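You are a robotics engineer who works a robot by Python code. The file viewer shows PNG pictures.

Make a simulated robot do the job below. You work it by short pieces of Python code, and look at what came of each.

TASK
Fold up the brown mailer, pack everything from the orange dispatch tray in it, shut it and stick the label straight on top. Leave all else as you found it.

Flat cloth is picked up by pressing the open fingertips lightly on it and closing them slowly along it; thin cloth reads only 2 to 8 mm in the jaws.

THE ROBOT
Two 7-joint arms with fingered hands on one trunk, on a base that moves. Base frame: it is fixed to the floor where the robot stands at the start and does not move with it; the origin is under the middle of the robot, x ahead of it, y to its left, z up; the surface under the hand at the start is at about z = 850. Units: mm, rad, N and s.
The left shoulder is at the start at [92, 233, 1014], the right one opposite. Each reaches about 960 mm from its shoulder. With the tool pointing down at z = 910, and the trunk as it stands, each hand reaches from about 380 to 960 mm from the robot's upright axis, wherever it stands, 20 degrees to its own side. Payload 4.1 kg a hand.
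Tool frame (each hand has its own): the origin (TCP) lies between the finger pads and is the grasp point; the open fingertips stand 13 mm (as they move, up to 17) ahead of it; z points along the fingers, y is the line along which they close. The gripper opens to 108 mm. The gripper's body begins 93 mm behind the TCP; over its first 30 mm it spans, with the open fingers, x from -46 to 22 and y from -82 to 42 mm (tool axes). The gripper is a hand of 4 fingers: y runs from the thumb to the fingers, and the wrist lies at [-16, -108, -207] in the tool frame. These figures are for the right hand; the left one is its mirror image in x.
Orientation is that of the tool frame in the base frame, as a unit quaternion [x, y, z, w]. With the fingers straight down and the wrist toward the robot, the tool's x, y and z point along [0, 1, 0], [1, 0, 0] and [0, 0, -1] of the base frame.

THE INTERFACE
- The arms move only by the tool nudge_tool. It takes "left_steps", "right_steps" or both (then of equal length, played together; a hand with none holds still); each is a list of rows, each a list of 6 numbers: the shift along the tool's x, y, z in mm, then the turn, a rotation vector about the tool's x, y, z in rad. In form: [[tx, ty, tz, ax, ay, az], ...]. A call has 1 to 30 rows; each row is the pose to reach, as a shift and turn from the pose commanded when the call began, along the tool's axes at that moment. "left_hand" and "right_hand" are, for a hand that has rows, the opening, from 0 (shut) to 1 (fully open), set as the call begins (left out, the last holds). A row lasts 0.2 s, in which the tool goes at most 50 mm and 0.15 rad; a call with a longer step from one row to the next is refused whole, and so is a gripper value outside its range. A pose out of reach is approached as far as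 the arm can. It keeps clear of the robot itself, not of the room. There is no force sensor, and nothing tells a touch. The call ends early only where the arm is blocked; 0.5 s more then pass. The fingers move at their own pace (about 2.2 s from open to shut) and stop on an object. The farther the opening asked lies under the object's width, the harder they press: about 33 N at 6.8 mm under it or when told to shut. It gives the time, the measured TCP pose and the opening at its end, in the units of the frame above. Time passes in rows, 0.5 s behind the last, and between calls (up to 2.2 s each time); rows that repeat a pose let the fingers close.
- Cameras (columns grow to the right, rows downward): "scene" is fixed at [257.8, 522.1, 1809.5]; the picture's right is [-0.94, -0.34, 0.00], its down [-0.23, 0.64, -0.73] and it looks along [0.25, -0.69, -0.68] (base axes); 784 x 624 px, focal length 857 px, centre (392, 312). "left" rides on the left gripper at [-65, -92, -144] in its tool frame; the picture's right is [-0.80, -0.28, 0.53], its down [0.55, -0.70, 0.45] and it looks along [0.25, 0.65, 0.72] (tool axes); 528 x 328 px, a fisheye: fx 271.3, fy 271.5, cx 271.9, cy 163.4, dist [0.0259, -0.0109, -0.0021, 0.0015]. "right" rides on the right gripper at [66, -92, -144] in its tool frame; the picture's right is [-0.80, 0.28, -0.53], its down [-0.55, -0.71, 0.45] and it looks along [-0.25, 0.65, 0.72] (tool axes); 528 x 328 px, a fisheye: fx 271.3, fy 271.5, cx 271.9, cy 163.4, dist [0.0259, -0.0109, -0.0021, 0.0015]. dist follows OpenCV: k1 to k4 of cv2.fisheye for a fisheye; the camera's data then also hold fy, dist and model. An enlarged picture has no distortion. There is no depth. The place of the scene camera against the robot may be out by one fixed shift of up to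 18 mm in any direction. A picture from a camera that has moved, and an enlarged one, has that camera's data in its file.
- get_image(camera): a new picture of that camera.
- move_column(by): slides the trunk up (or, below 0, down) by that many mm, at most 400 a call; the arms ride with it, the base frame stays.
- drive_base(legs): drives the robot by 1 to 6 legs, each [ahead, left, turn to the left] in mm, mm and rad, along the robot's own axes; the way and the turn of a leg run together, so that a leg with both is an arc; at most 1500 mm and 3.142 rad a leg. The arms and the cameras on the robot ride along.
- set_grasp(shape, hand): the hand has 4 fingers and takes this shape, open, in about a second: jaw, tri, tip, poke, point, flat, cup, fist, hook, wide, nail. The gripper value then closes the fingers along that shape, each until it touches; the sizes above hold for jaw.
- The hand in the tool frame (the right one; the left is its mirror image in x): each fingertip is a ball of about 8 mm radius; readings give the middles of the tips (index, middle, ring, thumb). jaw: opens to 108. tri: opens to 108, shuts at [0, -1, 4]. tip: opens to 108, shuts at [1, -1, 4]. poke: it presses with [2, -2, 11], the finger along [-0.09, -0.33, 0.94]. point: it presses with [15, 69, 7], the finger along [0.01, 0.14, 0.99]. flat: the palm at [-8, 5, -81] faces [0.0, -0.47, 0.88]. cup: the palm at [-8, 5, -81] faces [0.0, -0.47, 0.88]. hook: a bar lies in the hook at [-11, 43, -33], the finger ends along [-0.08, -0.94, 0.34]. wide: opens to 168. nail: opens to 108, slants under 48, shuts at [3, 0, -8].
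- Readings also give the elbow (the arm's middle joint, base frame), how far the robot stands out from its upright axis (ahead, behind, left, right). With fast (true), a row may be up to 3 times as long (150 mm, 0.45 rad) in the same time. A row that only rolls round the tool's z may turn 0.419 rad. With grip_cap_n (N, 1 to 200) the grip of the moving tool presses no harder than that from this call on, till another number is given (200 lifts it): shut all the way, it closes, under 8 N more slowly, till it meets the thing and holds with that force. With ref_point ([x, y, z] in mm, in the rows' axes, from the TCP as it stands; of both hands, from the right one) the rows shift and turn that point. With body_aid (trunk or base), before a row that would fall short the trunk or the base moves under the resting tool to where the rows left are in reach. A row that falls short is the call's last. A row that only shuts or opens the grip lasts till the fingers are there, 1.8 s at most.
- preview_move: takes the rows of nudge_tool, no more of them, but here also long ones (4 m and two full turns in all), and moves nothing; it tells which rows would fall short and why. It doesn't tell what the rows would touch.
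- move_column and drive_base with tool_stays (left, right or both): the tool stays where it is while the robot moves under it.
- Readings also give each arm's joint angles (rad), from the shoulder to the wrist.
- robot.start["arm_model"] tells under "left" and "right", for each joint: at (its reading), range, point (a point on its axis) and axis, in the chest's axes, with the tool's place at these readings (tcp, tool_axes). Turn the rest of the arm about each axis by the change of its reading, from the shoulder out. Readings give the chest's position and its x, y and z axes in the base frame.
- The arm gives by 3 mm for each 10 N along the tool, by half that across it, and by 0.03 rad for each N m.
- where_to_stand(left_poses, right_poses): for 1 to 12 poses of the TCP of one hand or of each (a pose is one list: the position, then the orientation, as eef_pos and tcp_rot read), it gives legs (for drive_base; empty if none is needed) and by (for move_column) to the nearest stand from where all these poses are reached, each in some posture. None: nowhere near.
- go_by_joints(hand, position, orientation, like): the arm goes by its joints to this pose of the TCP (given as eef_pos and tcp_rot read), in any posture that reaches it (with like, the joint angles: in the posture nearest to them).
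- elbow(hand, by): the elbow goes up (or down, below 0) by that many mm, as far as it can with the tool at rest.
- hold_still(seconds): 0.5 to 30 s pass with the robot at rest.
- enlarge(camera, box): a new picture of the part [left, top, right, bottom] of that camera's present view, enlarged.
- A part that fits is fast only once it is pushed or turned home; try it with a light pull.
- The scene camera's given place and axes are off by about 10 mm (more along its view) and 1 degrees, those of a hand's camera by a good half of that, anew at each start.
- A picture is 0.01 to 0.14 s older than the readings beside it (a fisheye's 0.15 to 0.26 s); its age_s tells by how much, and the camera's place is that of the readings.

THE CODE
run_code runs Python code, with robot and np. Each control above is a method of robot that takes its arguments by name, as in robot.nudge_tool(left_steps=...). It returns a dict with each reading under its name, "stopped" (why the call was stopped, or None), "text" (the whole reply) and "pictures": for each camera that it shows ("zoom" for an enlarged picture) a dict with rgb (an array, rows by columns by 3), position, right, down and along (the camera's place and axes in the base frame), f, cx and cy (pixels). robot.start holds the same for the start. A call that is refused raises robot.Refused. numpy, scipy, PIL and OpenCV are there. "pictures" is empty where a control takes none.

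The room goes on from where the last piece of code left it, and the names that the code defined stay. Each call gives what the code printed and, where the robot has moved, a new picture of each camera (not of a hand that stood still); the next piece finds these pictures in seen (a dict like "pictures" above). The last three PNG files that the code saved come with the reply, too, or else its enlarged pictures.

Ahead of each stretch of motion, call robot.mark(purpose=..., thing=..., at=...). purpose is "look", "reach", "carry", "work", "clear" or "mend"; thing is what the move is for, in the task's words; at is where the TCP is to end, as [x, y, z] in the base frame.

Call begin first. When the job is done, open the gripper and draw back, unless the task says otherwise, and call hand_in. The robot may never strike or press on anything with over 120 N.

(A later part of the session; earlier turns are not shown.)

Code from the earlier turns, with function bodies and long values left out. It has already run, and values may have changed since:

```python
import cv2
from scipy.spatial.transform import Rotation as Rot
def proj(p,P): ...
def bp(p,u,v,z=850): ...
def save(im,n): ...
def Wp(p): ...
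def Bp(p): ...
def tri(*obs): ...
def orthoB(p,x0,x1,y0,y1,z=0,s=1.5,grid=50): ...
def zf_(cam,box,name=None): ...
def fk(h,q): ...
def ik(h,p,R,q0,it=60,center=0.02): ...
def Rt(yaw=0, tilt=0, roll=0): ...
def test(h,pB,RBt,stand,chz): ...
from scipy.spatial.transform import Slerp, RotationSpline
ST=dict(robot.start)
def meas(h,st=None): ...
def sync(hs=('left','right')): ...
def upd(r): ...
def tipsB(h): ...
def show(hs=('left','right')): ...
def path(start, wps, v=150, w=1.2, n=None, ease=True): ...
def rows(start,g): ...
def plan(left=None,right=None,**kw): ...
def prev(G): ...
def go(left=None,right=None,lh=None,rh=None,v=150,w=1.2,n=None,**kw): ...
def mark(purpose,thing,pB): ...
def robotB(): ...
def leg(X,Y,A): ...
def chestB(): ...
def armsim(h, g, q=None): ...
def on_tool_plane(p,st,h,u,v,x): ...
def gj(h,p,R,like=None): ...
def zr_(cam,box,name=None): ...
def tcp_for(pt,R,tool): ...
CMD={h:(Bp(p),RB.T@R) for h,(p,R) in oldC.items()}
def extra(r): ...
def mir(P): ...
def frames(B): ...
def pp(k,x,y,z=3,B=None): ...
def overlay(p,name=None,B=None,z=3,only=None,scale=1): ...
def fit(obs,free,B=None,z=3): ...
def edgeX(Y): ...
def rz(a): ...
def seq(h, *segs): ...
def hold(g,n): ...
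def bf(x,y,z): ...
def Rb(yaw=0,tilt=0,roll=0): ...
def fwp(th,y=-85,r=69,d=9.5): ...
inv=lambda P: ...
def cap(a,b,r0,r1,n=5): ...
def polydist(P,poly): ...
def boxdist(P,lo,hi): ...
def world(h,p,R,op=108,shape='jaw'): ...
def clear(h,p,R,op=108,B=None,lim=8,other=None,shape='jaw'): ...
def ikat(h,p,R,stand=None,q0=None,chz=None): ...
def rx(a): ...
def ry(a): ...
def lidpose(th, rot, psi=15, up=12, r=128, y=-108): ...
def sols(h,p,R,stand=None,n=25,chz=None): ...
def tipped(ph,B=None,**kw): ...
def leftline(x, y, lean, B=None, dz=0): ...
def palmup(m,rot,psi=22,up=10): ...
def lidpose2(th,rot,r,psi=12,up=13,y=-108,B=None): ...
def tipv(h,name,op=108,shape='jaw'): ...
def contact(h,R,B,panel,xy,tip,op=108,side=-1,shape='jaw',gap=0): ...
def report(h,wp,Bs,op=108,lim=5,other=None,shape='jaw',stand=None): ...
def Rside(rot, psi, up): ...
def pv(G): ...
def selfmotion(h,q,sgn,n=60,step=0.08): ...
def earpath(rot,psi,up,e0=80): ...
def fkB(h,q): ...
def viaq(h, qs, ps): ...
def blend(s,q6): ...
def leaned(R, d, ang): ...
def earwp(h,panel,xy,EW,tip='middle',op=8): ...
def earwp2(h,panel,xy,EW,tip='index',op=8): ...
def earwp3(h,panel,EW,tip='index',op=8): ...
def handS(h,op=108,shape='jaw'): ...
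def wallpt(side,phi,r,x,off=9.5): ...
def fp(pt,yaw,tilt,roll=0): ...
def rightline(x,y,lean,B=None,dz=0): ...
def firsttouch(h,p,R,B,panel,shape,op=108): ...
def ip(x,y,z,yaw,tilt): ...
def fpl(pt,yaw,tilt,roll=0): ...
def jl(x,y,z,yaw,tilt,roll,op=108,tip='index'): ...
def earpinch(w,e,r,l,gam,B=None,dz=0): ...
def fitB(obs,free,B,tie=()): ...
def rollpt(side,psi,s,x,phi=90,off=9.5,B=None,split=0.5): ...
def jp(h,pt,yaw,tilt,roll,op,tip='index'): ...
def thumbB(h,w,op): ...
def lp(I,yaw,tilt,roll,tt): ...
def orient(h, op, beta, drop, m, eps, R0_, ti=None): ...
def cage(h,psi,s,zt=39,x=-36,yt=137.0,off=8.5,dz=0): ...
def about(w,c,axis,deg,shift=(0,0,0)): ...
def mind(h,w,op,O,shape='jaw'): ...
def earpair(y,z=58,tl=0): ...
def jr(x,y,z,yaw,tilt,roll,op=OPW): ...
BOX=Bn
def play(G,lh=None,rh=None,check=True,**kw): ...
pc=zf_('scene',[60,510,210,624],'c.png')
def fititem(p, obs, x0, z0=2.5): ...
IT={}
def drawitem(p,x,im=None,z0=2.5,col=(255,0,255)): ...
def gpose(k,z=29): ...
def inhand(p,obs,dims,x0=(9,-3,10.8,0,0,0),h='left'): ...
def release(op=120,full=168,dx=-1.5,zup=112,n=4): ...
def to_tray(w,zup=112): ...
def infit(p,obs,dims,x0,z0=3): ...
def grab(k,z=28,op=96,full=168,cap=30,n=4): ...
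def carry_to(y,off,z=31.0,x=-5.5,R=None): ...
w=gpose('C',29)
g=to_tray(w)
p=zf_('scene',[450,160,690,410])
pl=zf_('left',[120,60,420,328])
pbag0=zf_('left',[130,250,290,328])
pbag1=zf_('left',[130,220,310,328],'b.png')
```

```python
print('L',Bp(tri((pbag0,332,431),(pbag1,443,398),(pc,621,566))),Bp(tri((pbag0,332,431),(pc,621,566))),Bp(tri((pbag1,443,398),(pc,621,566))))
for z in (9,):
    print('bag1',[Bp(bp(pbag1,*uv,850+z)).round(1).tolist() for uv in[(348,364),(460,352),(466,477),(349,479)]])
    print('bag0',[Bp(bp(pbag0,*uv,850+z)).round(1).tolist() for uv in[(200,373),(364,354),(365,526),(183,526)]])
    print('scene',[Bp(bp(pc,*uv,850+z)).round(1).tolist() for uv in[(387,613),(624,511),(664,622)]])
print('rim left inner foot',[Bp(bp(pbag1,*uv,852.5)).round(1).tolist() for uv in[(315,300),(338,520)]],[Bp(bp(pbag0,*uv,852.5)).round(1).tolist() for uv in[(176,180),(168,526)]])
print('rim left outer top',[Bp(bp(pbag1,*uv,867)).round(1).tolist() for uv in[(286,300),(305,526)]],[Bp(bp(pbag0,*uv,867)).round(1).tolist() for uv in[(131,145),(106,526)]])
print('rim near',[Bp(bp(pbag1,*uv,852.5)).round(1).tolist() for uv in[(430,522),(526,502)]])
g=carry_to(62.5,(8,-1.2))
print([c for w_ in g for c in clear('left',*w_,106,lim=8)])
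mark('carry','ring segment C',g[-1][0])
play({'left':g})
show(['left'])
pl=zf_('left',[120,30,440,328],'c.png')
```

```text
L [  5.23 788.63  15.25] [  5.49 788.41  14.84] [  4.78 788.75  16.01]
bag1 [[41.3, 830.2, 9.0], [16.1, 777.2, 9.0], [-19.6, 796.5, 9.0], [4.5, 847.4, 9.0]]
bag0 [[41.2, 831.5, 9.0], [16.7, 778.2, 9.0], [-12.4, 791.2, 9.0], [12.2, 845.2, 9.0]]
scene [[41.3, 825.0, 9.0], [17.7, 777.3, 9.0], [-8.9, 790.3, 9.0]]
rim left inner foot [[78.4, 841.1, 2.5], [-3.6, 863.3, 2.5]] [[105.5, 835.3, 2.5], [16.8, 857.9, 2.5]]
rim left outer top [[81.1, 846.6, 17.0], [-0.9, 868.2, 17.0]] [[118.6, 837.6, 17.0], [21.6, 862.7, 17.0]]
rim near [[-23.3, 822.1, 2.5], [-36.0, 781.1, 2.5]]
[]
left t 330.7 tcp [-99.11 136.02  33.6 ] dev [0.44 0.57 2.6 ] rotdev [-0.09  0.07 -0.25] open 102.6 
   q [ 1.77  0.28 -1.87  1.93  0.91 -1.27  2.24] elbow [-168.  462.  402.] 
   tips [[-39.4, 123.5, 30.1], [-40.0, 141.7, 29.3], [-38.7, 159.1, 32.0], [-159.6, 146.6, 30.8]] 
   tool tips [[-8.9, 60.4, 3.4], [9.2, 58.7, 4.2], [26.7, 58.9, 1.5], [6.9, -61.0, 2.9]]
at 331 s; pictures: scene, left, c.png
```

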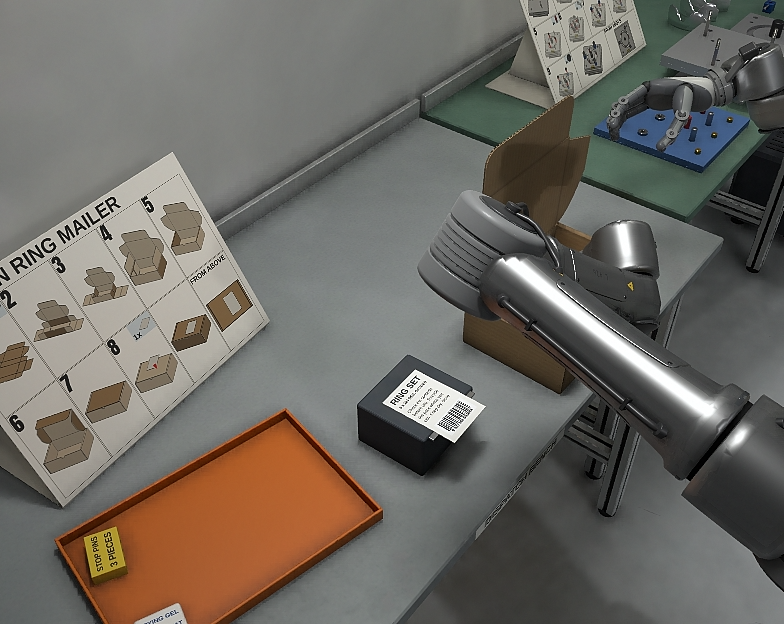

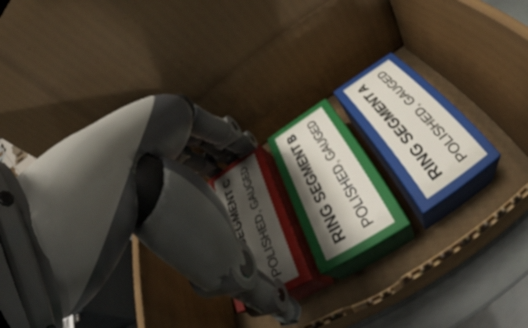

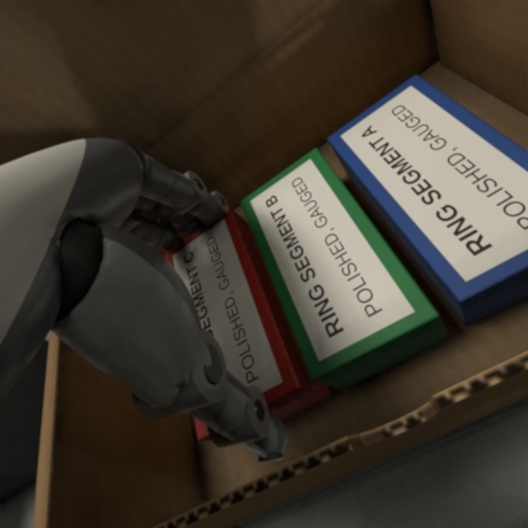

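```python
py_=zf_('scene',[45,490,165,600]); save(drawitem(py_,IT['Y']),'a.png')
save(orthoB(py_,70,220,720,860,z=17,s=5,grid=20),'b.png')
```

```text
at 331 s; pictures: a.png, b.png
```

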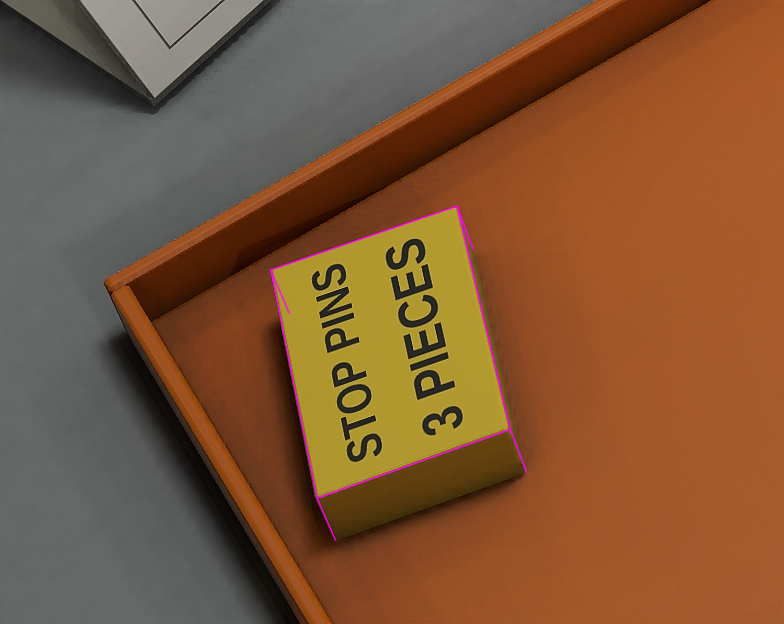

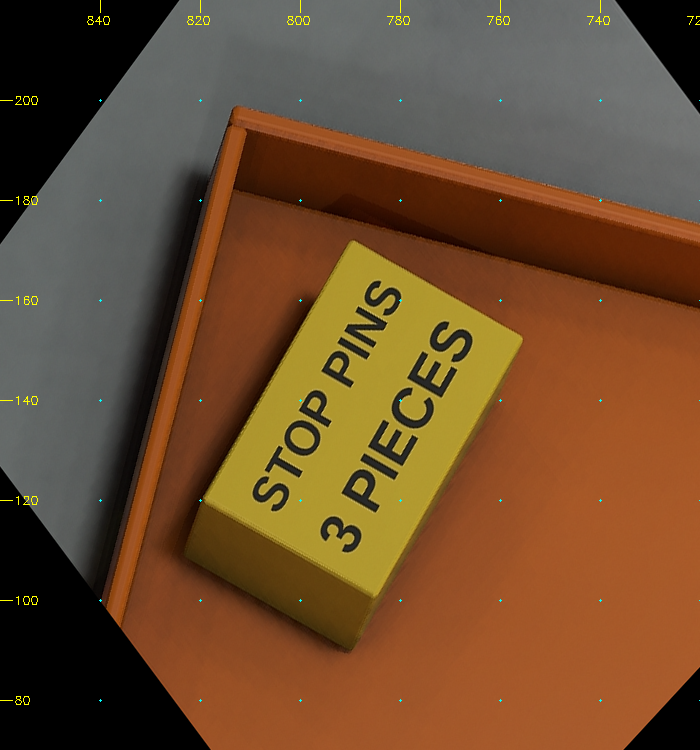

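```python
release()
print(ST['left_opening']); assert ST['left_opening']>117
cx,cy,a=IT['Y'][:3]; RY=Rt(a+1.5,0,0)
wY=(tcp_for([cx,cy,17.5],RY,[6,3.0,0]),RY)
p1,R=CMD['left']; up=np.r_[p1[:2],112]
g=seq('left',([(up,R)],dict(v=160,ease=False)),([(bf(-16,125,130),R),(bf(-14,235,135),R),(np.array([20,560,125.]),Rt(-18,0,0)),(wY[0]+[-25,-45,70],RY),(wY[0]+[0,0,32],RY)],dict(v=220)))
print(len(g),pv({'left':g+[wY]}),[c for w_ in g for c in clear('left',*w_,120,lim=5)])
mark('reach','stop pins box',wY[0])
play({'left':g[:4]})
play({'left':g[4:]},lh=70/168)
show(['left'])
p=zf_('scene',[450,160,690,410]); save(overlay(p,only=['base','oL','oR']),'a.png')
pl=zf_('left',[140,80,380,320]); save(drawitem(pl,IT['Y']),'c.png')
```

```text
121.3
21 (True, 'every row is in reach') ['thumbtip/fw 5']
left t 338.4 tcp [130.86 786.4   48.4 ] dev [ 1.64  2.36 -1.1 ] rotdev [-0.25 -0.06  0.04] open 69.9 
   q [ 1.36  1.23 -1.65  1.15  2.19 -0.64 -0.52] elbow [-280.  815.  373.] 
   tips [[165.4, 757.9, 44.8], [172.5, 775.3, 45.3], [182.6, 789.5, 49.1], [94.4, 811.1, 46.1]] 
   tool tips [[-8.9, 43.9, 3.8], [9.8, 42.0, 3.2], [27.0, 44.3, -0.7], [4.7, -43.8, 2.2]]
at 338 s; pictures: scene, left, a.png, c.png
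```

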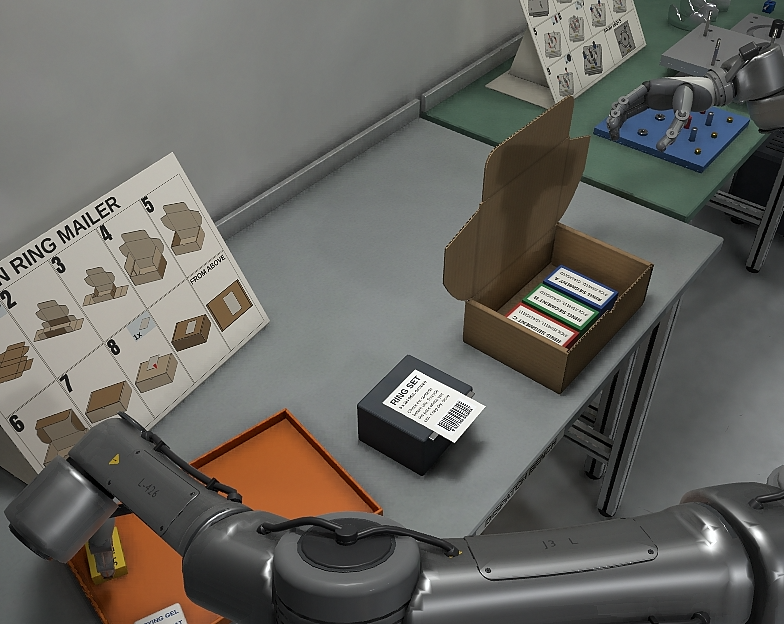

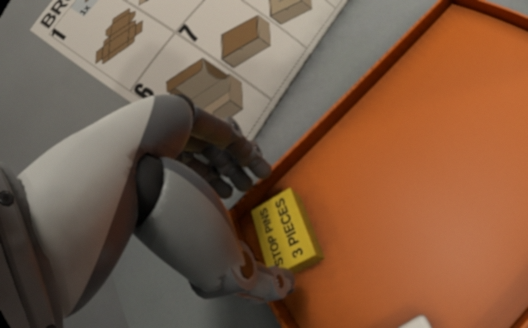

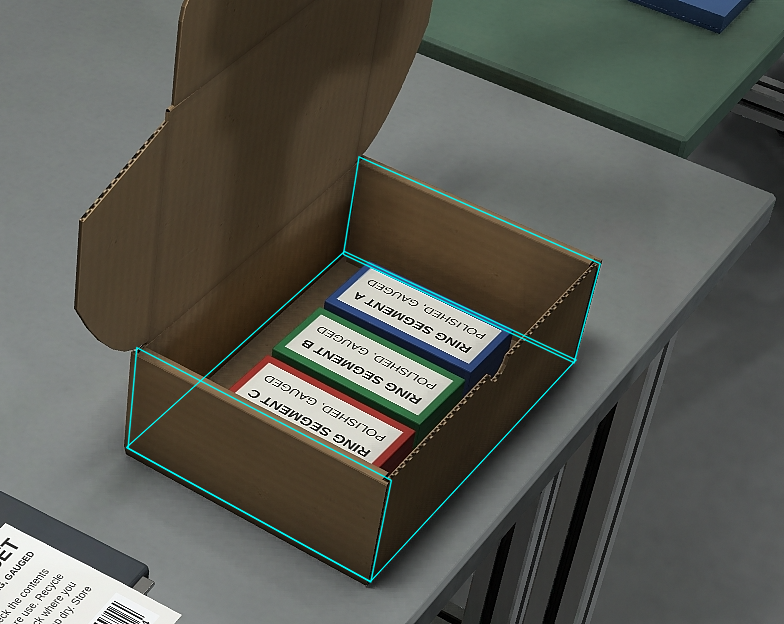

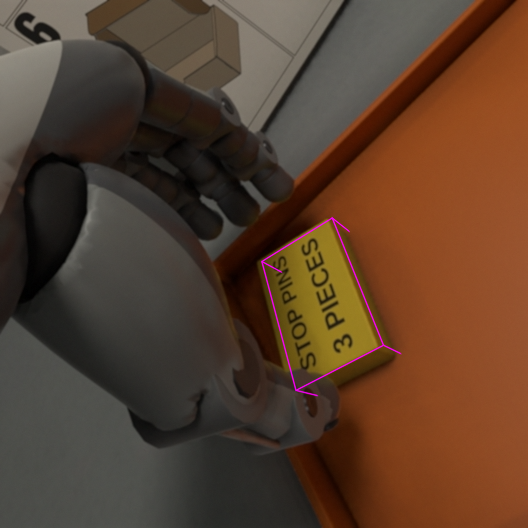

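```python
wY2=(wY[0]+[-1.8,-0.8,1.0],RY)
mark('reach','stop pins box',wY2[0])
go(left=[wY2],v=60)
show(['left'])
pl=zf_('left',[140,80,380,320]); save(drawitem(pl,IT['Y']),'c.png')
```

```text
left t 339.5 tcp [129.78 784.17  19.6 ] dev [2.36 0.94 1.1 ] rotdev [-0.21 -0.47  0.08] open 69.8 
   q [ 1.33  1.2  -1.67  1.13  2.22 -0.59 -0.55] elbow [-277.  813.  361.] 
   tips [[164.4, 755.7, 16.2], [170.8, 773.3, 15.7], [180.0, 788.6, 19.5], [93.3, 808.8, 17.0]] 
   tool tips [[-8.9, 43.9, 3.8], [9.6, 41.3, 4.3], [27.4, 42.3, 0.5], [4.7, -43.8, 2.2]]
at 339 s; pictures: scene, left, c.png
```

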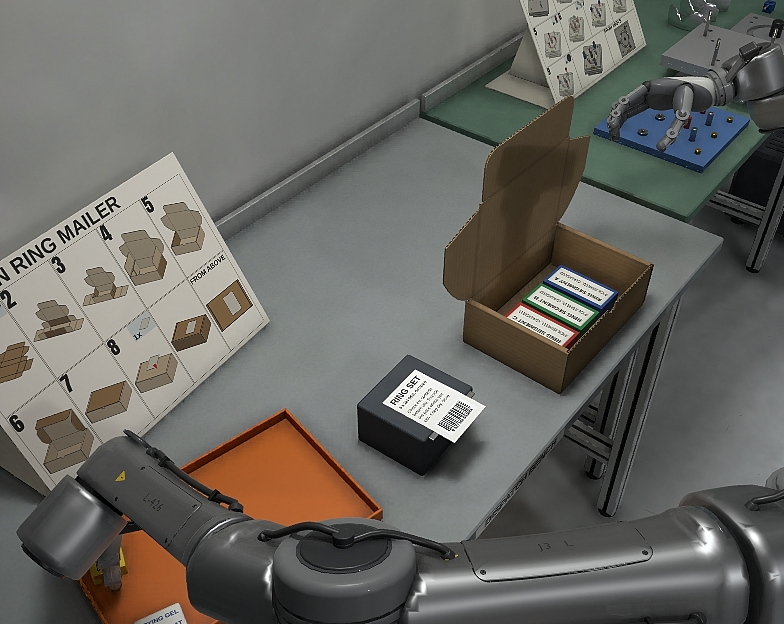

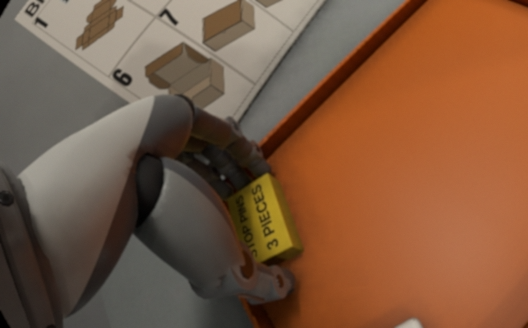

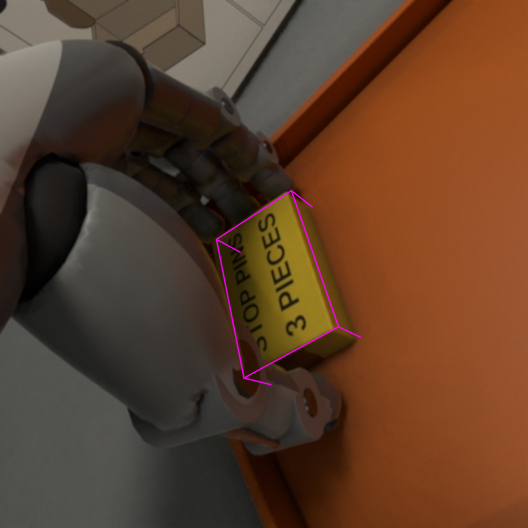

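```python
wY3=(wY2[0]+[-1.5,0.8,-4.0],RY)
play({'left':path(CMD['left'],[wY3],n=2)+[wY3]*2},lh=48/168,grip_cap_n=15,check=False)
show(['left']); zc=meas('left')[0][2]
mark('carry','stop pins box',wY3[0]+[-30,-40,95])
go(left=[(wY3[0]+[-2,0,30],RY),(wY3[0]+[-30,-40,95],RY)],v=150)
show(['left'])
pl=zf_('left',[140,80,380,320],'c.png')
```

```text
left t 340.8 tcp [128.87 784.41  15.6 ] dev [2.94 0.37 1.1 ] rotdev [-0.21 -0.47 -0.07] open 55.2 
   q [ 1.32  1.2  -1.67  1.13  2.22 -0.59 -0.56] elbow [-277.  810.  357.] 
   tips [[156.0, 760.2, 11.7], [165.3, 776.4, 11.8], [174.3, 792.4, 15.6], [98.8, 803.8, 12.1]] 
   tool tips [[-8.6, 35.3, 4.2], [10.1, 35.9, 4.1], [28.4, 36.3, 0.3], [2.9, -35.7, 3.2]]
left t 342.1 tcp [ 98.   745.96 108.9 ] dev [ 2.07  1.92 -0.6 ] rotdev [-0.03 -0.32  0.08] open 53.9 
   q [ 1.58  1.37 -1.84  1.49  2.04 -0.56 -0.23] elbow [-320.  833.  435.] 
   tips [[123.4, 721.9, 105.0], [132.2, 738.5, 105.5], [142.7, 754.0, 107.7], [67.8, 765.2, 105.5]] 
   tool tips [[-9.4, 33.7, 4.1], [9.4, 33.7, 3.6], [28.1, 35.7, 1.4], [2.9, -35.7, 3.2]]
at 342 s; pictures: scene, left, c.png
```

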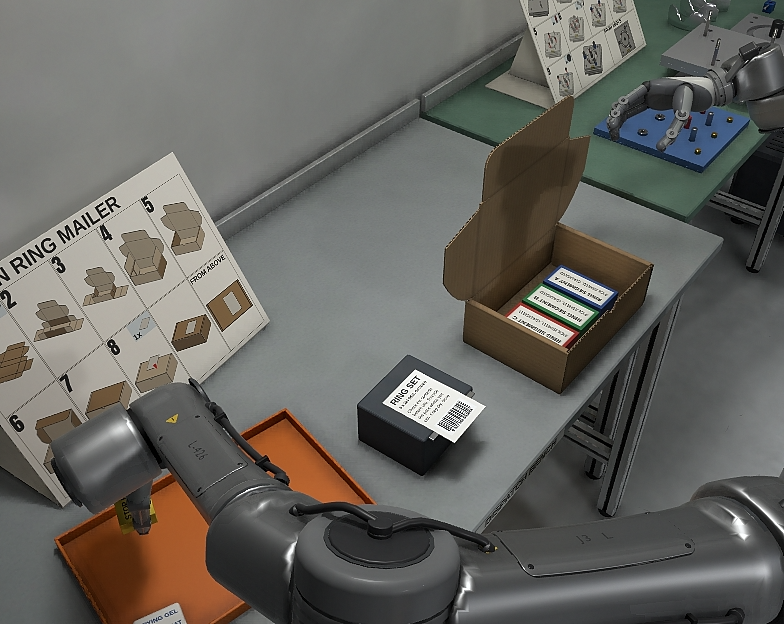

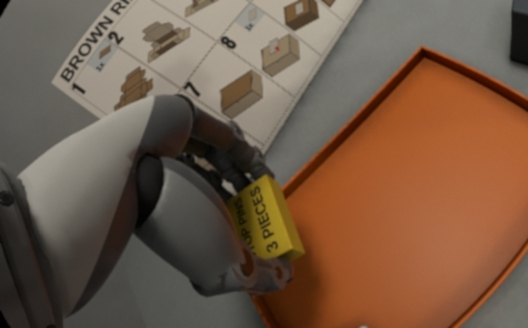

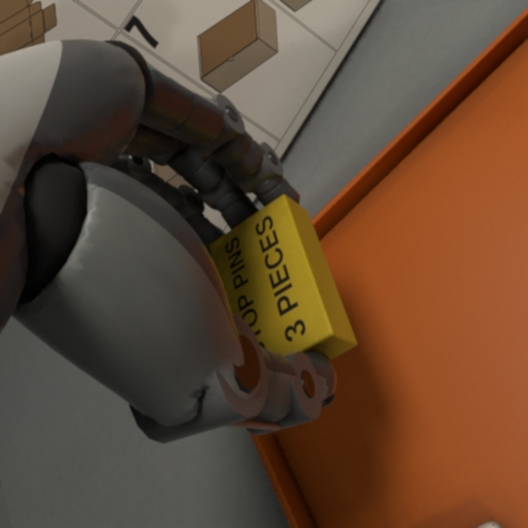

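```python
R=Rb(0,0,0); pe=tcp_for(bf(-5,1,0),R,[6,-1,0]); pe[2]=52.0
up=pe.copy(); up[2]=100
g=seq('left',([(np.array([-10,560,125.]),Rt(-18,0,0)),(bf(-7,235,128),R),(bf(-4,70,122),R),(up,R)],dict(v=220)),([(pe,R)],dict(v=100)))
print(len(g),[c for w_ in g for c in clear('left',*w_,56,lim=10)])
mark('carry','stop pins box',pe)
play({'left':g})
show(['left'])
pl=zf_('left',[120,30,440,328],'c.png')
```

```text
20 []
left t 346.6 tcp [-102.     75.66   53.4 ] dev [ 0.57 -0.37  1.4 ] rotdev [ 0.    0.   -0.34] open 53.7 
   q [ 1.79  0.17 -1.76  1.78  1.   -1.32  2.15] elbow [-178.  417.  399.] 
   tips [[-68.9, 64.2, 49.3], [-67.8, 83.0, 49.8], [-65.7, 100.6, 53.8], [-137.5, 80.8, 50.2]] 
   tool tips [[-9.4, 33.7, 4.1], [9.4, 33.7, 3.6], [27.1, 34.7, -0.4], [2.9, -35.7, 3.2]]
at 347 s; pictures: scene, left, c.png
```

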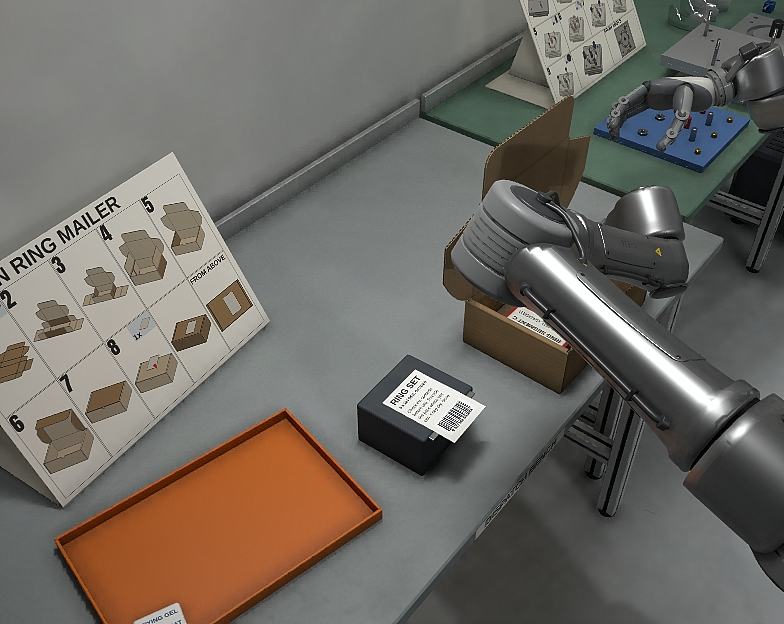

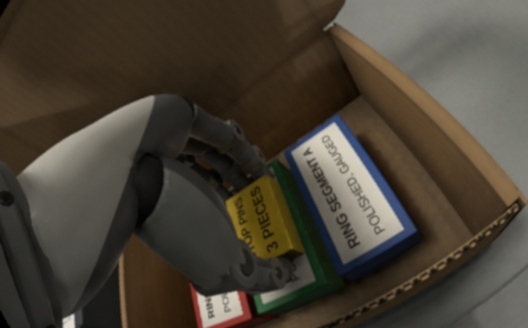

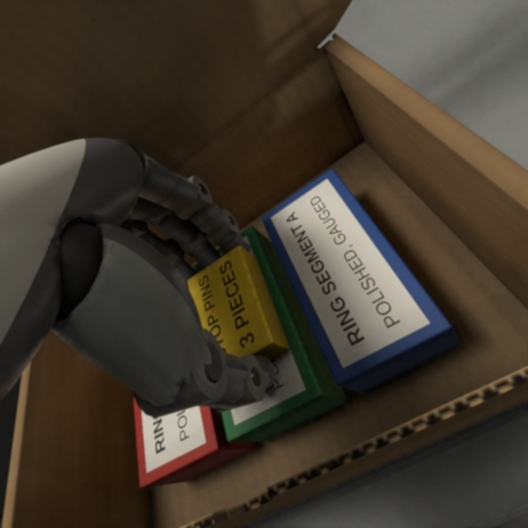

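```python
release(op=72,dx=0,n=3)
print(ST['left_opening']); assert ST['left_opening']>68
IT['G']=np.array([10.6,812.3,-26,40.5,58,12.5])
RG=Rt(-25,0,0); wG=(tcp_for([10.6,812.3,15.0],RG,[-6.5,-8,0]),RG)
p1,R=CMD['left']; up=np.r_[p1[:2],100]
g=seq('left',([(up,R)],dict(v=160,ease=False)),([(bf(-8,70,120),R),(bf(-10,235,125),R),(np.array([-45,560,120.]),Rt(-16,0,0)),(wG[0]+[-10,-50,70],RG),(wG[0]+[0,0,28],RG)],dict(v=220)))
print(len(g),pv({'left':g+[wG]}),[c for w_ in g for c in clear('left',*w_,72,lim=8)])
mark('reach','drying gel bag',wG[0])
play({'left':g[:3]})
play({'left':g[3:]},lh=58/168)
show(['left'])
pl=zf_('left',[160,90,400,328]); save(drawitem(pl,IT['G']),'c.png')
```

```text
71.5
21 (True, 'every row is in reach') []
left t 353.9 tcp [ 22.17 816.22  43.5 ] dev [1.58 1.41 0.5 ] rotdev [-0.16  0.01  0.03] open 57.9 
   q [ 1.47  1.52 -1.9   1.6   2.07 -0.41 -0.33] elbow [-372.  869.  422.] 
   tips [[51.6, 792.8, 39.2], [60.2, 809.5, 39.6], [67.4, 825.0, 44.4], [-10.3, 835.4, 40.7]] 
   tool tips [[-8.8, 36.6, 4.4], [10.0, 37.3, 3.9], [27.1, 37.3, -0.9], [3.7, -37.5, 2.8]]
at 354 s; pictures: scene, left, c.png
```

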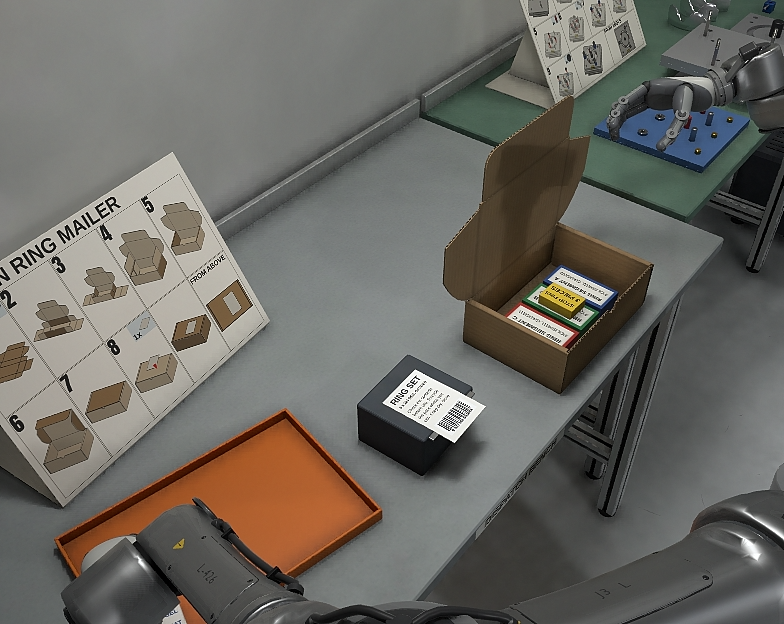

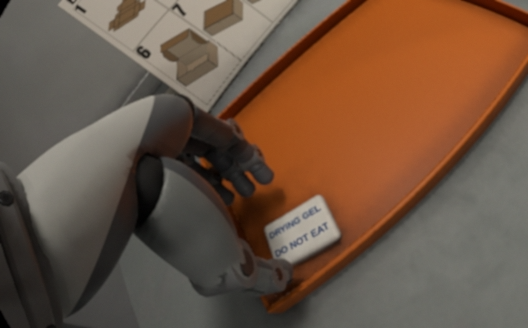

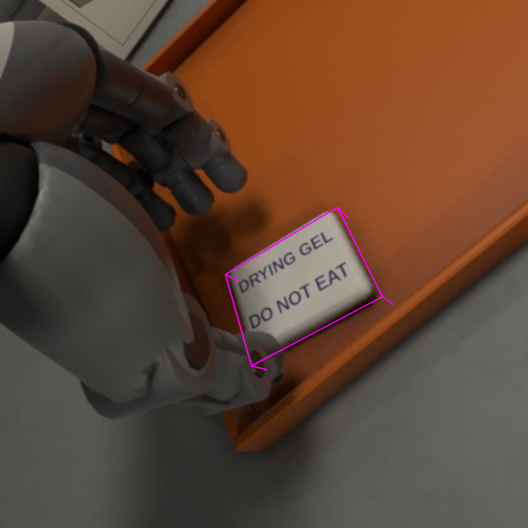

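```python
print('near rim top inner',[Bp(bp(pl,*uv,867)).round(1).tolist() for uv in[(250,436),(400,312),(526,207)]])
print('near rim top outer',[Bp(bp(pl,*uv,867)).round(1).tolist() for uv in[(238,451),(400,320),(526,216)]])
print('bag near edge',[Bp(bp(pl,*uv,860)).round(1).tolist() for uv in[(290,348),(370,307)]])
im=orthoB(pl,-50,70,760,890,z=15,s=5,grid=20)
t=tipsB('left')[3]; cv2.circle(im,(int((890-t[1])*5),int((70-t[0])*5)),40,(0,255,0),1); save(im,'a.png')
```

```text
near rim top inner [[-12.1, 863.6, 17.0], [-29.2, 795.6, 17.0], [-42.2, 743.2, 17.0]]
near rim top outer [[-11.8, 870.5, 17.0], [-30.8, 797.8, 17.0], [-43.8, 745.9, 17.0]]
bag near edge [[-1.2, 832.8, 10.0], [-17.1, 801.0, 10.0]]
at 354 s; pictures: a.png
```

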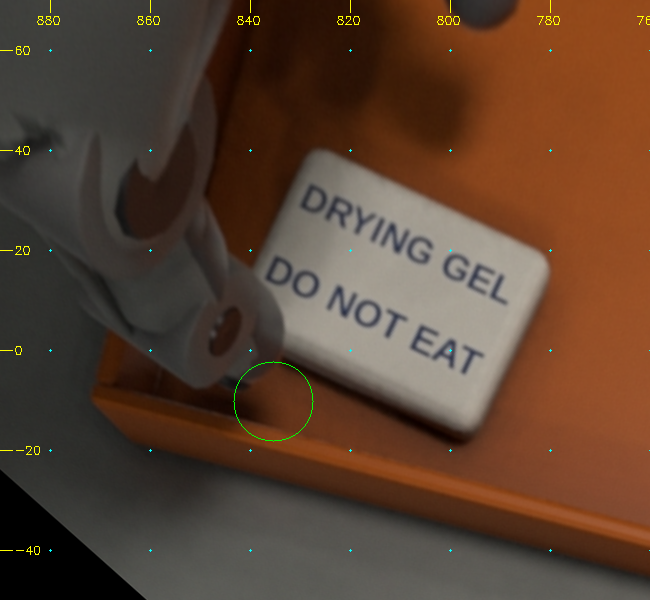

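```python
ax_=RG[:,1]; c0=CMD['left'][0].copy()
p1=c0+3.8*ax_; p1[2]=22.5
p2=c0+10*ax_; p2[2]=14.3
mark('reach','drying gel bag',p2)
play({'left':path(CMD['left'],[(p1+[0,0,6],RG),(p1,RG),(p2,RG)],v=40)})
show(['left'])
pl=zf_('left',[160,90,400,328],'c.png')
```

```text
left t 355.1 tcp [ 30.5  812.76  16.  ] dev [0.84 2.18 1.7 ] rotdev [-0.09 -0.08  0.14] open 57.6 
   q [ 1.4   1.47 -1.88  1.55  2.08 -0.37 -0.34] elbow [-355.  864.  406.] 
   tips [[60.0, 789.4, 11.7], [66.1, 806.7, 12.3], [75.7, 821.7, 16.9], [-2.2, 832.2, 13.6]] 
   tool tips [[-8.8, 36.6, 4.4], [9.5, 34.8, 3.8], [27.1, 37.3, -0.9], [3.9, -37.9, 2.3]]
at 355 s; pictures: scene, left, c.png
```

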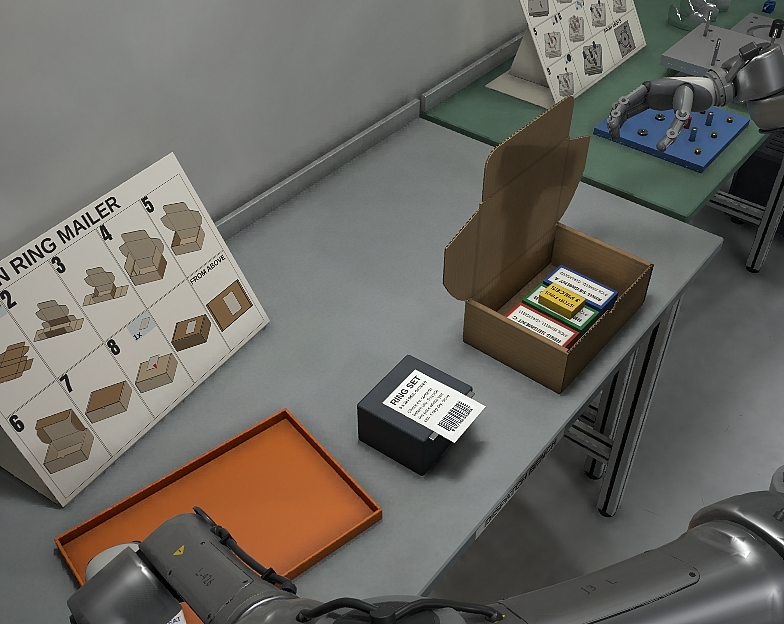

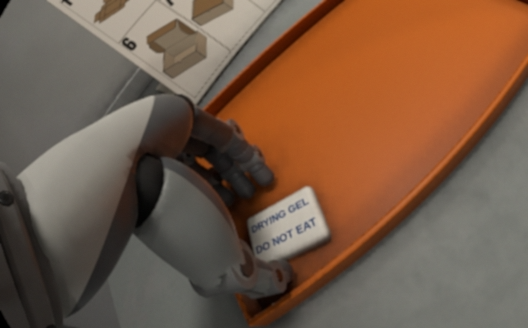

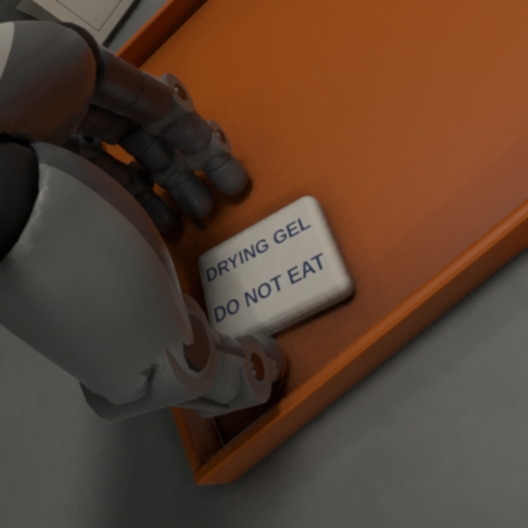

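```python
RG2=Rt(-27,2.5,0); p3=p2-6*ax_+[0,-2,-0.6]
play({'left':path(CMD['left'],[(p3,RG2)],n=3)+[(p3,RG2)]},lh=28/168,grip_cap_n=12,check=False)
show(['left']); zc=meas('left')[0][2]
mark('carry','drying gel bag',p3+[-15,-40,95])
go(left=[(p3+[0,0,30],RG2),(p3+[-15,-40,95],RG2)],v=150)
show(['left'])
pl=zf_('left',[160,90,400,328],'c.png')
```

```text
left t 356.4 tcp [ 25.12 814.52  17.6 ] dev [0.9 3.4 3.9] rotdev [ 0.08  0.28 -0.23] open 36.1 
   q [ 1.34  1.49 -1.79  1.55  2.15 -0.39 -0.47] elbow [-366.  869.  401.] 
   tips [[40.2, 797.3, 14.8], [49.3, 813.2, 14.0], [53.9, 830.0, 17.9], [0.0, 830.4, 13.5]] 
   tool tips [[-8.4, 21.2, 3.6], [9.9, 22.0, 4.4], [26.9, 18.5, 0.4], [2.6, -29.7, 3.0]]
left t 357.8 tcp [ 10.74 770.99 109.1 ] dev [ 1.52 -0.13  0.4 ] rotdev [-0.11 -0.03 -0.08] open 32.1 
   q [ 1.66  1.62 -1.97  1.8   1.9  -0.44 -0.13] elbow [-405.  873.  456.] 
   tips [[25.6, 753.0, 105.2], [34.2, 768.4, 105.5], [37.5, 788.1, 109.5], [-14.2, 786.0, 105.2]] 
   tool tips [[-9.3, 21.2, 4.9], [8.4, 21.9, 4.6], [27.4, 16.0, 0.3], [2.0, -29.2, 2.6]]
at 358 s; pictures: scene, left, c.png
```

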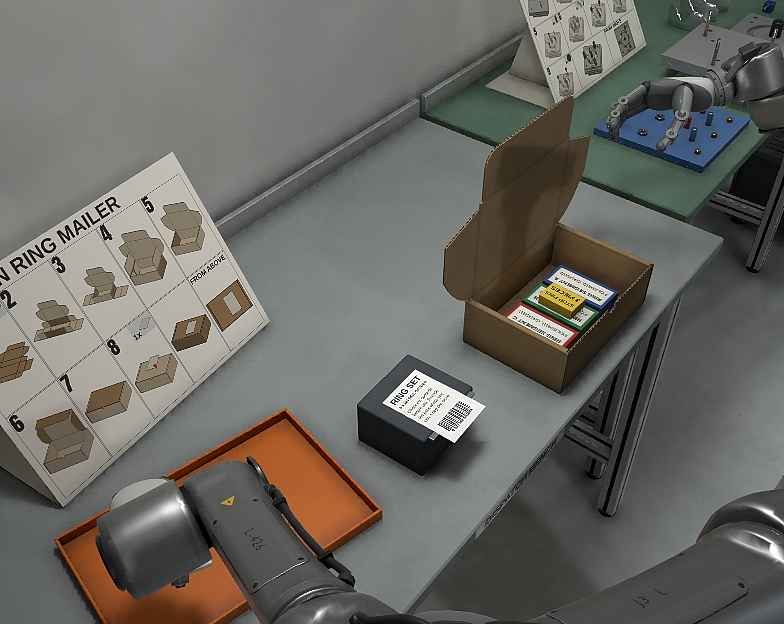

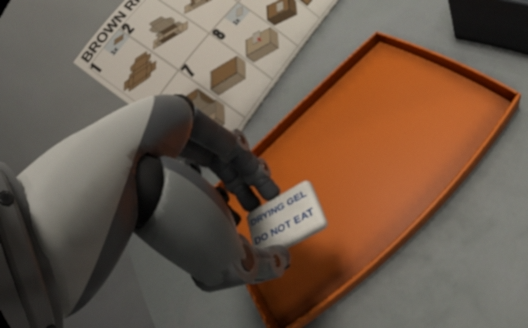

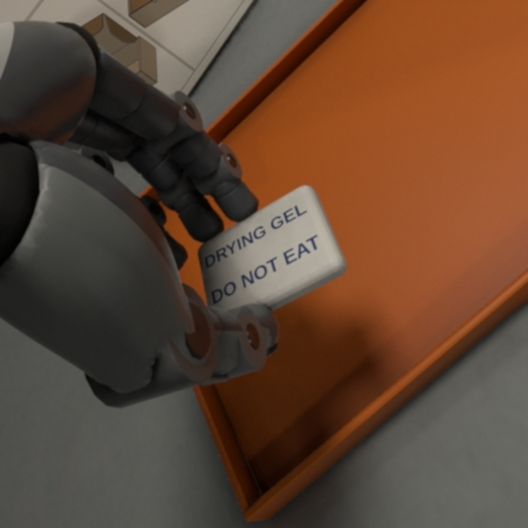

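```python
R=Rb(0,2.5,0); pe=tcp_for(bf(-5,58,0),R,[-10,-4,0]); pe[2]=53.5
up=pe.copy(); up[2]=102
g=seq('left',([(np.array([-45,560,122.]),Rt(-16,2.5,0)),(bf(-5,235,125),R),(bf(-2,125,122),R),(up,R)],dict(v=190)),([(pe,R)],dict(v=90)))
print(len(g),[c for w_ in g for c in clear('left',*w_,36,lim=8)])
mark('carry','drying gel bag',pe)
play({'left':g})
show(['left'])
pl=zf_('left',[120,30,440,328],'c.png')
```

```text
20 []
left t 363.0 tcp [-95.03 149.68  55.4 ] dev [0.48 0.93 1.9 ] rotdev [-0.28  0.07 -0.35] open 31.5 
   q [ 1.69  0.35 -1.75  1.99  0.84 -1.41  2.17] elbow [-159.  494.  382.] 
   tips [[-75.3, 139.2, 52.4], [-72.2, 158.1, 52.3], [-77.4, 176.0, 55.6], [-123.9, 153.5, 51.5]] 
   tool tips [[-9.2, 20.2, 3.9], [9.8, 22.1, 4.0], [27.4, 16.0, 0.3], [2.0, -29.2, 2.6]]
at 363 s; pictures: scene, left, c.png
```

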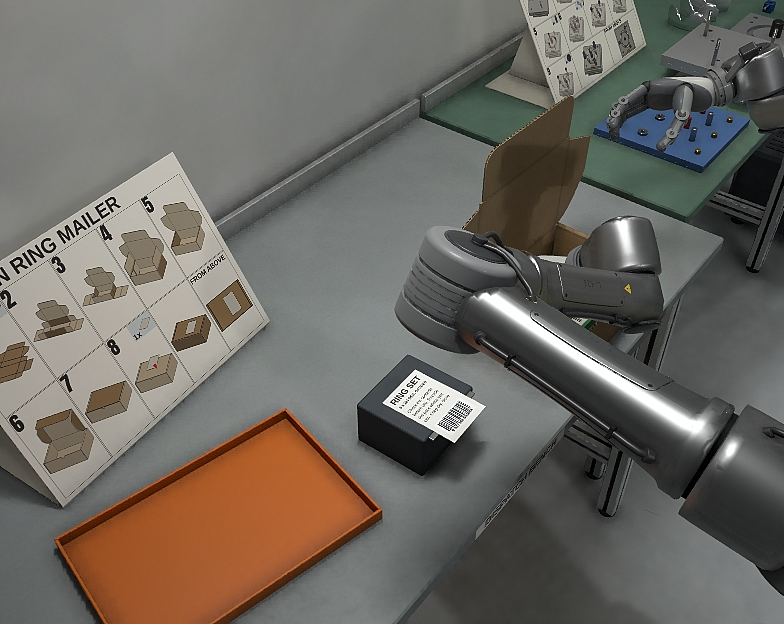

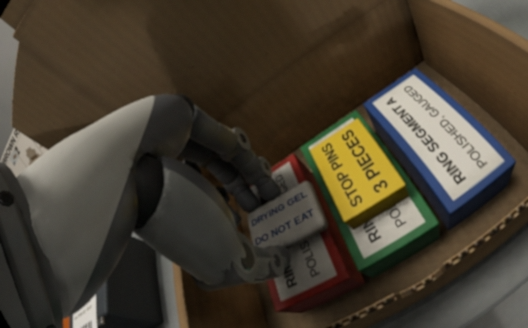

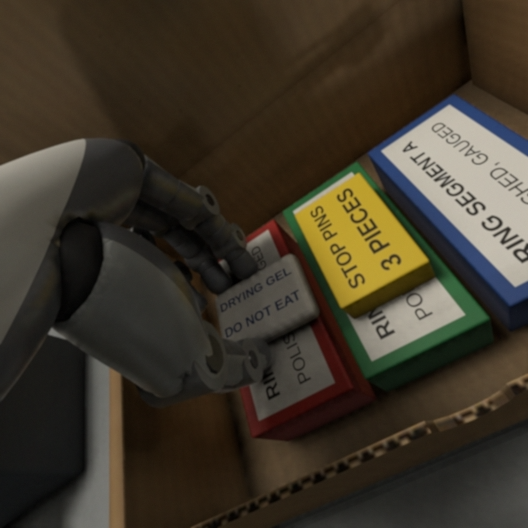

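```python
release(op=56,dx=-2,n=3)
print(ST['left_opening']); assert ST['left_opening']>50
p1,R=CMD['left']; RT=Rb(0,15,0)
g=seq('left',([(np.r_[p1[:2],100],R)],dict(v=160,ease=False)),([(bf(5,45,220),Rb(0,9,0)),(bf(22,12,325),RT),(bf(50,0,352),RT),(bf(80,0,352),RT)],dict(v=200)))
print(len(g),pv({'left':g}),[c for w_ in g for c in clear('left',*w_,56,lim=8)])
mark('reach','brown mailer: tuck flap',g[-1][0])
play({'left':g})
p=zf_('scene',[430,80,700,410]); save(overlay(p,only=['base','oL','oR','lid','dL','dR','tuck']),'a.png')
show()
```

```text
56.0
11 (True, 'every row is in reach') []
left t 367.7 tcp [-18.21  78.26 354.  ] dev [0.21 1.93 2.  ] rotdev [0.06 0.14 0.16] open 56.0 
   q [ 2.09  0.35 -1.48  1.64  1.16 -1.47  1.77] elbow [-214.  447.  535.] 
   tips [[17.2, 67.4, 359.3], [18.2, 85.1, 359.7], [17.5, 102.9, 362.9], [-52.1, 84.6, 342.3]] 
   tool tips [[-9.0, 36.1, 4.1], [8.8, 36.3, 3.7], [26.5, 35.5, 0.2], [4.5, -36.0, 2.6]]
right t 367.7 tcp [ -69.74 -200.09  199.1 ] dev [-0.45 -0.25  1.2 ] rotdev [0. 0. 0.] open 71.6 
   q [ 0.74  1.69 -1.27  1.47  0.22  0.9   2.46] elbow [-504. -315.  375.] 
   tips [[-26.2, -195.1, 204.5], [-26.5, -201.7, 188.0], [-26.9, -212.2, 174.5], [-112.6, -197.7, 194.6]] 
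   tool tips [[7.7, 43.3, 3.7], [-10.0, 43.3, 4.6], [-26.7, 43.3, 0.8], [-3.8, -42.9, 2.6]]
at 368 s; pictures: scene, left, a.png
```

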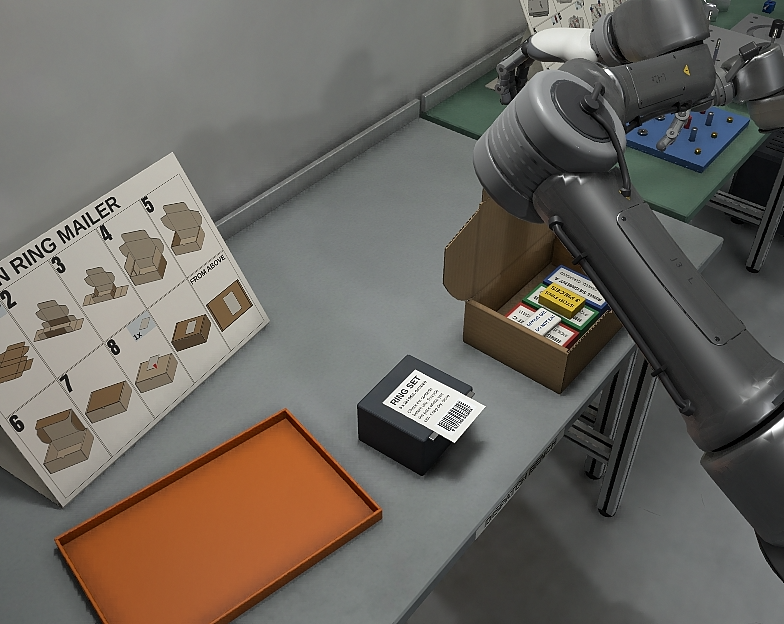

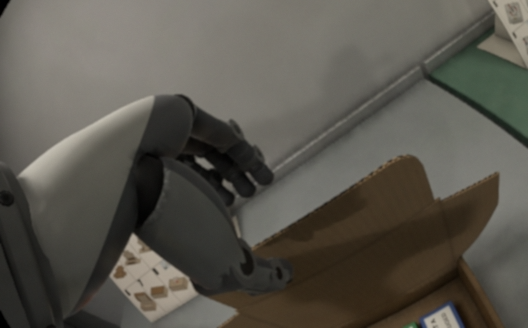

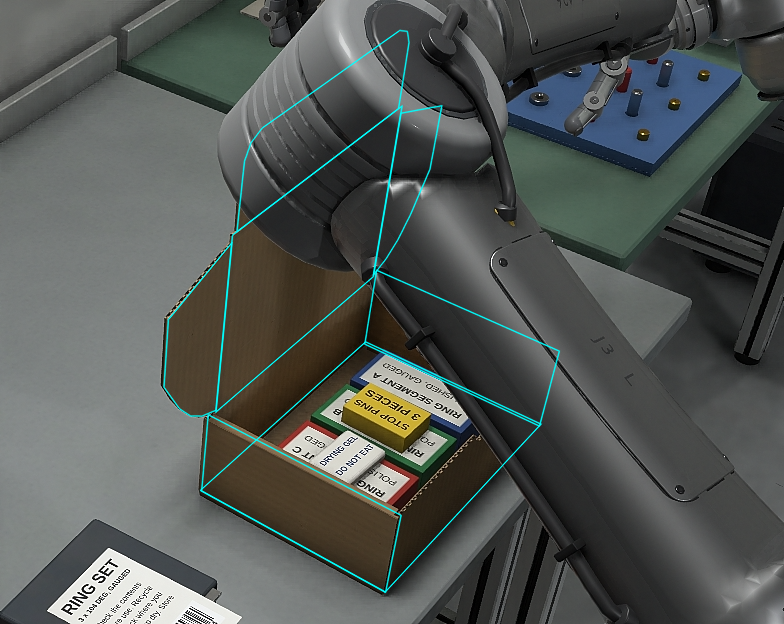

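```python
for k,xy in(('lid',(170,0)),('lid',(340.7,0)),('tuck',(418,0)),('dL',(244.4,191.5)),('dL',(307.4,191.5))):
    print(k,xy,inv(pp(k,*xy,1.5)).round(1),inv(pp(k,*xy,3)).round(1))
B=dict(BOX); B.update(lid=90,tuck=90,dL=90,dR=90)
for k,xy in(('lid',(340.7,0)),('tuck',(418,0)),('dL',(244.4,191.5))): print('shut',k,inv(pp(k,*xy,1.5,B)).round(1))
def S_(**kw): B=dict(BOX); B.update(kw); return B
STAND=(-740,80,-3)
def chk(h,ws,q=None,stand=STAND):
    q=np.array(ST[h+'_joint angles']) if q is None else q
    for w in ws:
        q,e1,e2,el=ikat(h,*w,stand,q); print(h,inv(w[0]).round(),q.round(2),e1,e2,el)
    return q
def tuckpose(th,tilt,lam=0,r=51):
    return tcp_for(pp('tuck',340.7+r,0,1.5,S_(lid=lam,tuck=th)),Rb(0,tilt,0),[4,0,4]),Rb(0,tilt,0)
q=chk('left',[CMD['left']]+[tuckpose(t,15+t*0.62) for t in(0,30,60,90,112)])
def flappose(h,ph,yaw,lam=0,s=132,r=42,op=3,roll=55):
    sg=1 if h=='left' else -1; R=Rb(sg*yaw,0,-sg*roll)
    pt=pp('dL' if sg>0 else 'dR',170+s,sg*(117.5+r),1.5-9.5,S_(lid=lam,dL=ph,dR=ph))
    return tcp_for(pt,R,tipv(h,'index',op)),R
for h in('left','right'):
    qq=chk(h,[flappose(h,0,12),flappose(h,30,38),flappose(h,65,62),flappose(h,97,25,op=45),flappose(h,95,25,30,op=45),flappose(h,93,25,60,op=45)],q if h=='left' else None)
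    if h=='left': ql=qq
    else: qr=qq
chk('left',[(bf(-80,0,166),Rb(0,14,0)),(bf(-64,0,148),Rb(0,54,0)),(bf(-74,0,119),Rb(0,66,0)),(bf(-60,0,110),Rb(0,10,0))],ql)
chk('right',[(bf(88,-10,100),Rb(0,0,40))],qr)
```

```text
lid (170, 0) [87.6 -0.  83.2] [86.1  0.  83.2]
lid (340.7, 0) [ 86.1   0.  253.9] [ 84.6  -0.  253.9]
tuck (418, 0) [ 85.4  -0.  331.2] [ 83.9   0.  331.2]
dL (244.4, 191.5) [ 86.9 191.5 157.6] [ 85.4 191.5 157.6]
dL (307.4, 191.5) [ 86.4 191.5 220.6] [ 84.9 191.5 220.6]
shut lid [-83.1  -0.   81.7]
shut tuck [-82.4   0.    4.4]
shut dL [ 13.8 117.5   8.6]
left [ 80.  -0. 352.] [ 1.86  0.83 -1.47  1.82  1.04 -1.31  1.52] 0 0.0 [-303.  419.  499.]
left [ 85.  -4. 309.] [ 1.77  0.8  -1.46  1.84  0.94 -1.32  1.55] 0 0.0 [-291.  418.  467.]
left [ 58.  -4. 301.] [ 1.61  0.81 -1.45  2.06  0.44 -1.49  1.74] 0 0.0 [-284.  439.  412.]
left [ 39.  -4. 281.] [ 1.21  0.67 -1.25  2.08 -0.21 -1.62  1.55] 0 0.0 [-285.  434.  258.]
left [ 31.  -4. 255.] [ 0.8   0.46 -1.01  1.92 -0.88 -1.3   1.4 ] 0 0.0 [-355.  409.   99.]
left [ 35.  -4. 235.] [ 0.65  0.4  -0.91  1.73 -1.33 -1.08  1.65] 0 0.0 [-394.  400.   53.]
left [ 86. 166. 210.] [ 0.71  0.93 -0.45  1.91  1.02 -0.9   1.41] 0 0.0 [-403.  573.  182.]
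left [ 62. 160. 210.] [ 0.61  0.68 -0.4   2.12  0.34 -1.35  1.86] 0 0.0 [-406.  509.  102.]
left [ 41. 140. 210.] [ 0.61  0.1  -0.29  2.08 -0.37 -1.71  1.69] 0 0.0 [-409.  308.   28.]
left [ 13. 117. 210.] [ 0.55  0.53 -0.27  2.24  0.48 -1.41  1.59] 0 0.0 [-419.  470.   62.]
left [-47. 118. 170.] [ 0.38  0.62 -0.35  2.4   0.4  -1.35  1.7 ] 0 0.0 [-477.  510.   45.]
left [-79. 120. 106.] [ 0.2   0.6  -0.41  2.41  0.26 -1.21  1.66] 0 0.0 [-545.  513.   14.]
right [  86. -166.  210.] [ 1.1   1.15 -1.16  1.93  0.72 -0.53  2.04] 0 0.0 [-430. -460.  310.]
right [  62. -160.  210.] [ 0.73  0.67 -0.61  2.12  0.26 -1.39  2.05] 0 0.0 [-421. -365.  125.]
right [  41. -140.  210.] [ 0.64 -0.01 -0.37  2.   -0.5  -1.72  1.74] 0 0.0 [-430. -131.   34.]
right [  13. -117.  210.] [ 0.61  0.39 -0.37  2.21  0.32 -1.48  1.64] 0 0.0 [-437. -284.   54.]
right [ -47. -118.  170.] [ 0.46  0.45 -0.48  2.37  0.22 -1.46  1.72] 0 0.0 [-490. -309.   27.]
right [ -79. -120.  106.] [ 0.26  0.42 -0.53  2.39  0.09 -1.32  1.66] 0 0.0 [-562. -302.  -10.]
left [-80.   0. 166.] [ 1.44  0.78 -1.45  2.38  0.61 -1.71  1.9 ] 0 0.0 [-281.  448.  349.]
left [-64.   0. 148.] [ 0.59  0.42 -1.11  2.15 -0.81 -1.5   1.25] 0 0.0 [-417.  413.   38.]
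left [-74.  -0. 119.] [ 0.32  0.34 -0.98  1.99 -1.23 -1.14  1.37] 0 0.0 [-510.  404.  -19.]
left [-60.  -0. 110.] [ 0.6  -0.02 -0.57  2.09 -0.23 -1.93  0.63] 0 0.0 [-426.  257.   21.]
right [ 88. -10. 100.] [ 0.87  0.47 -0.72  1.7   0.68 -1.07  1.32] 0 0.0 [-369. -284.  129.]
at 368 s; pictures: none, as the robot has not moved
```

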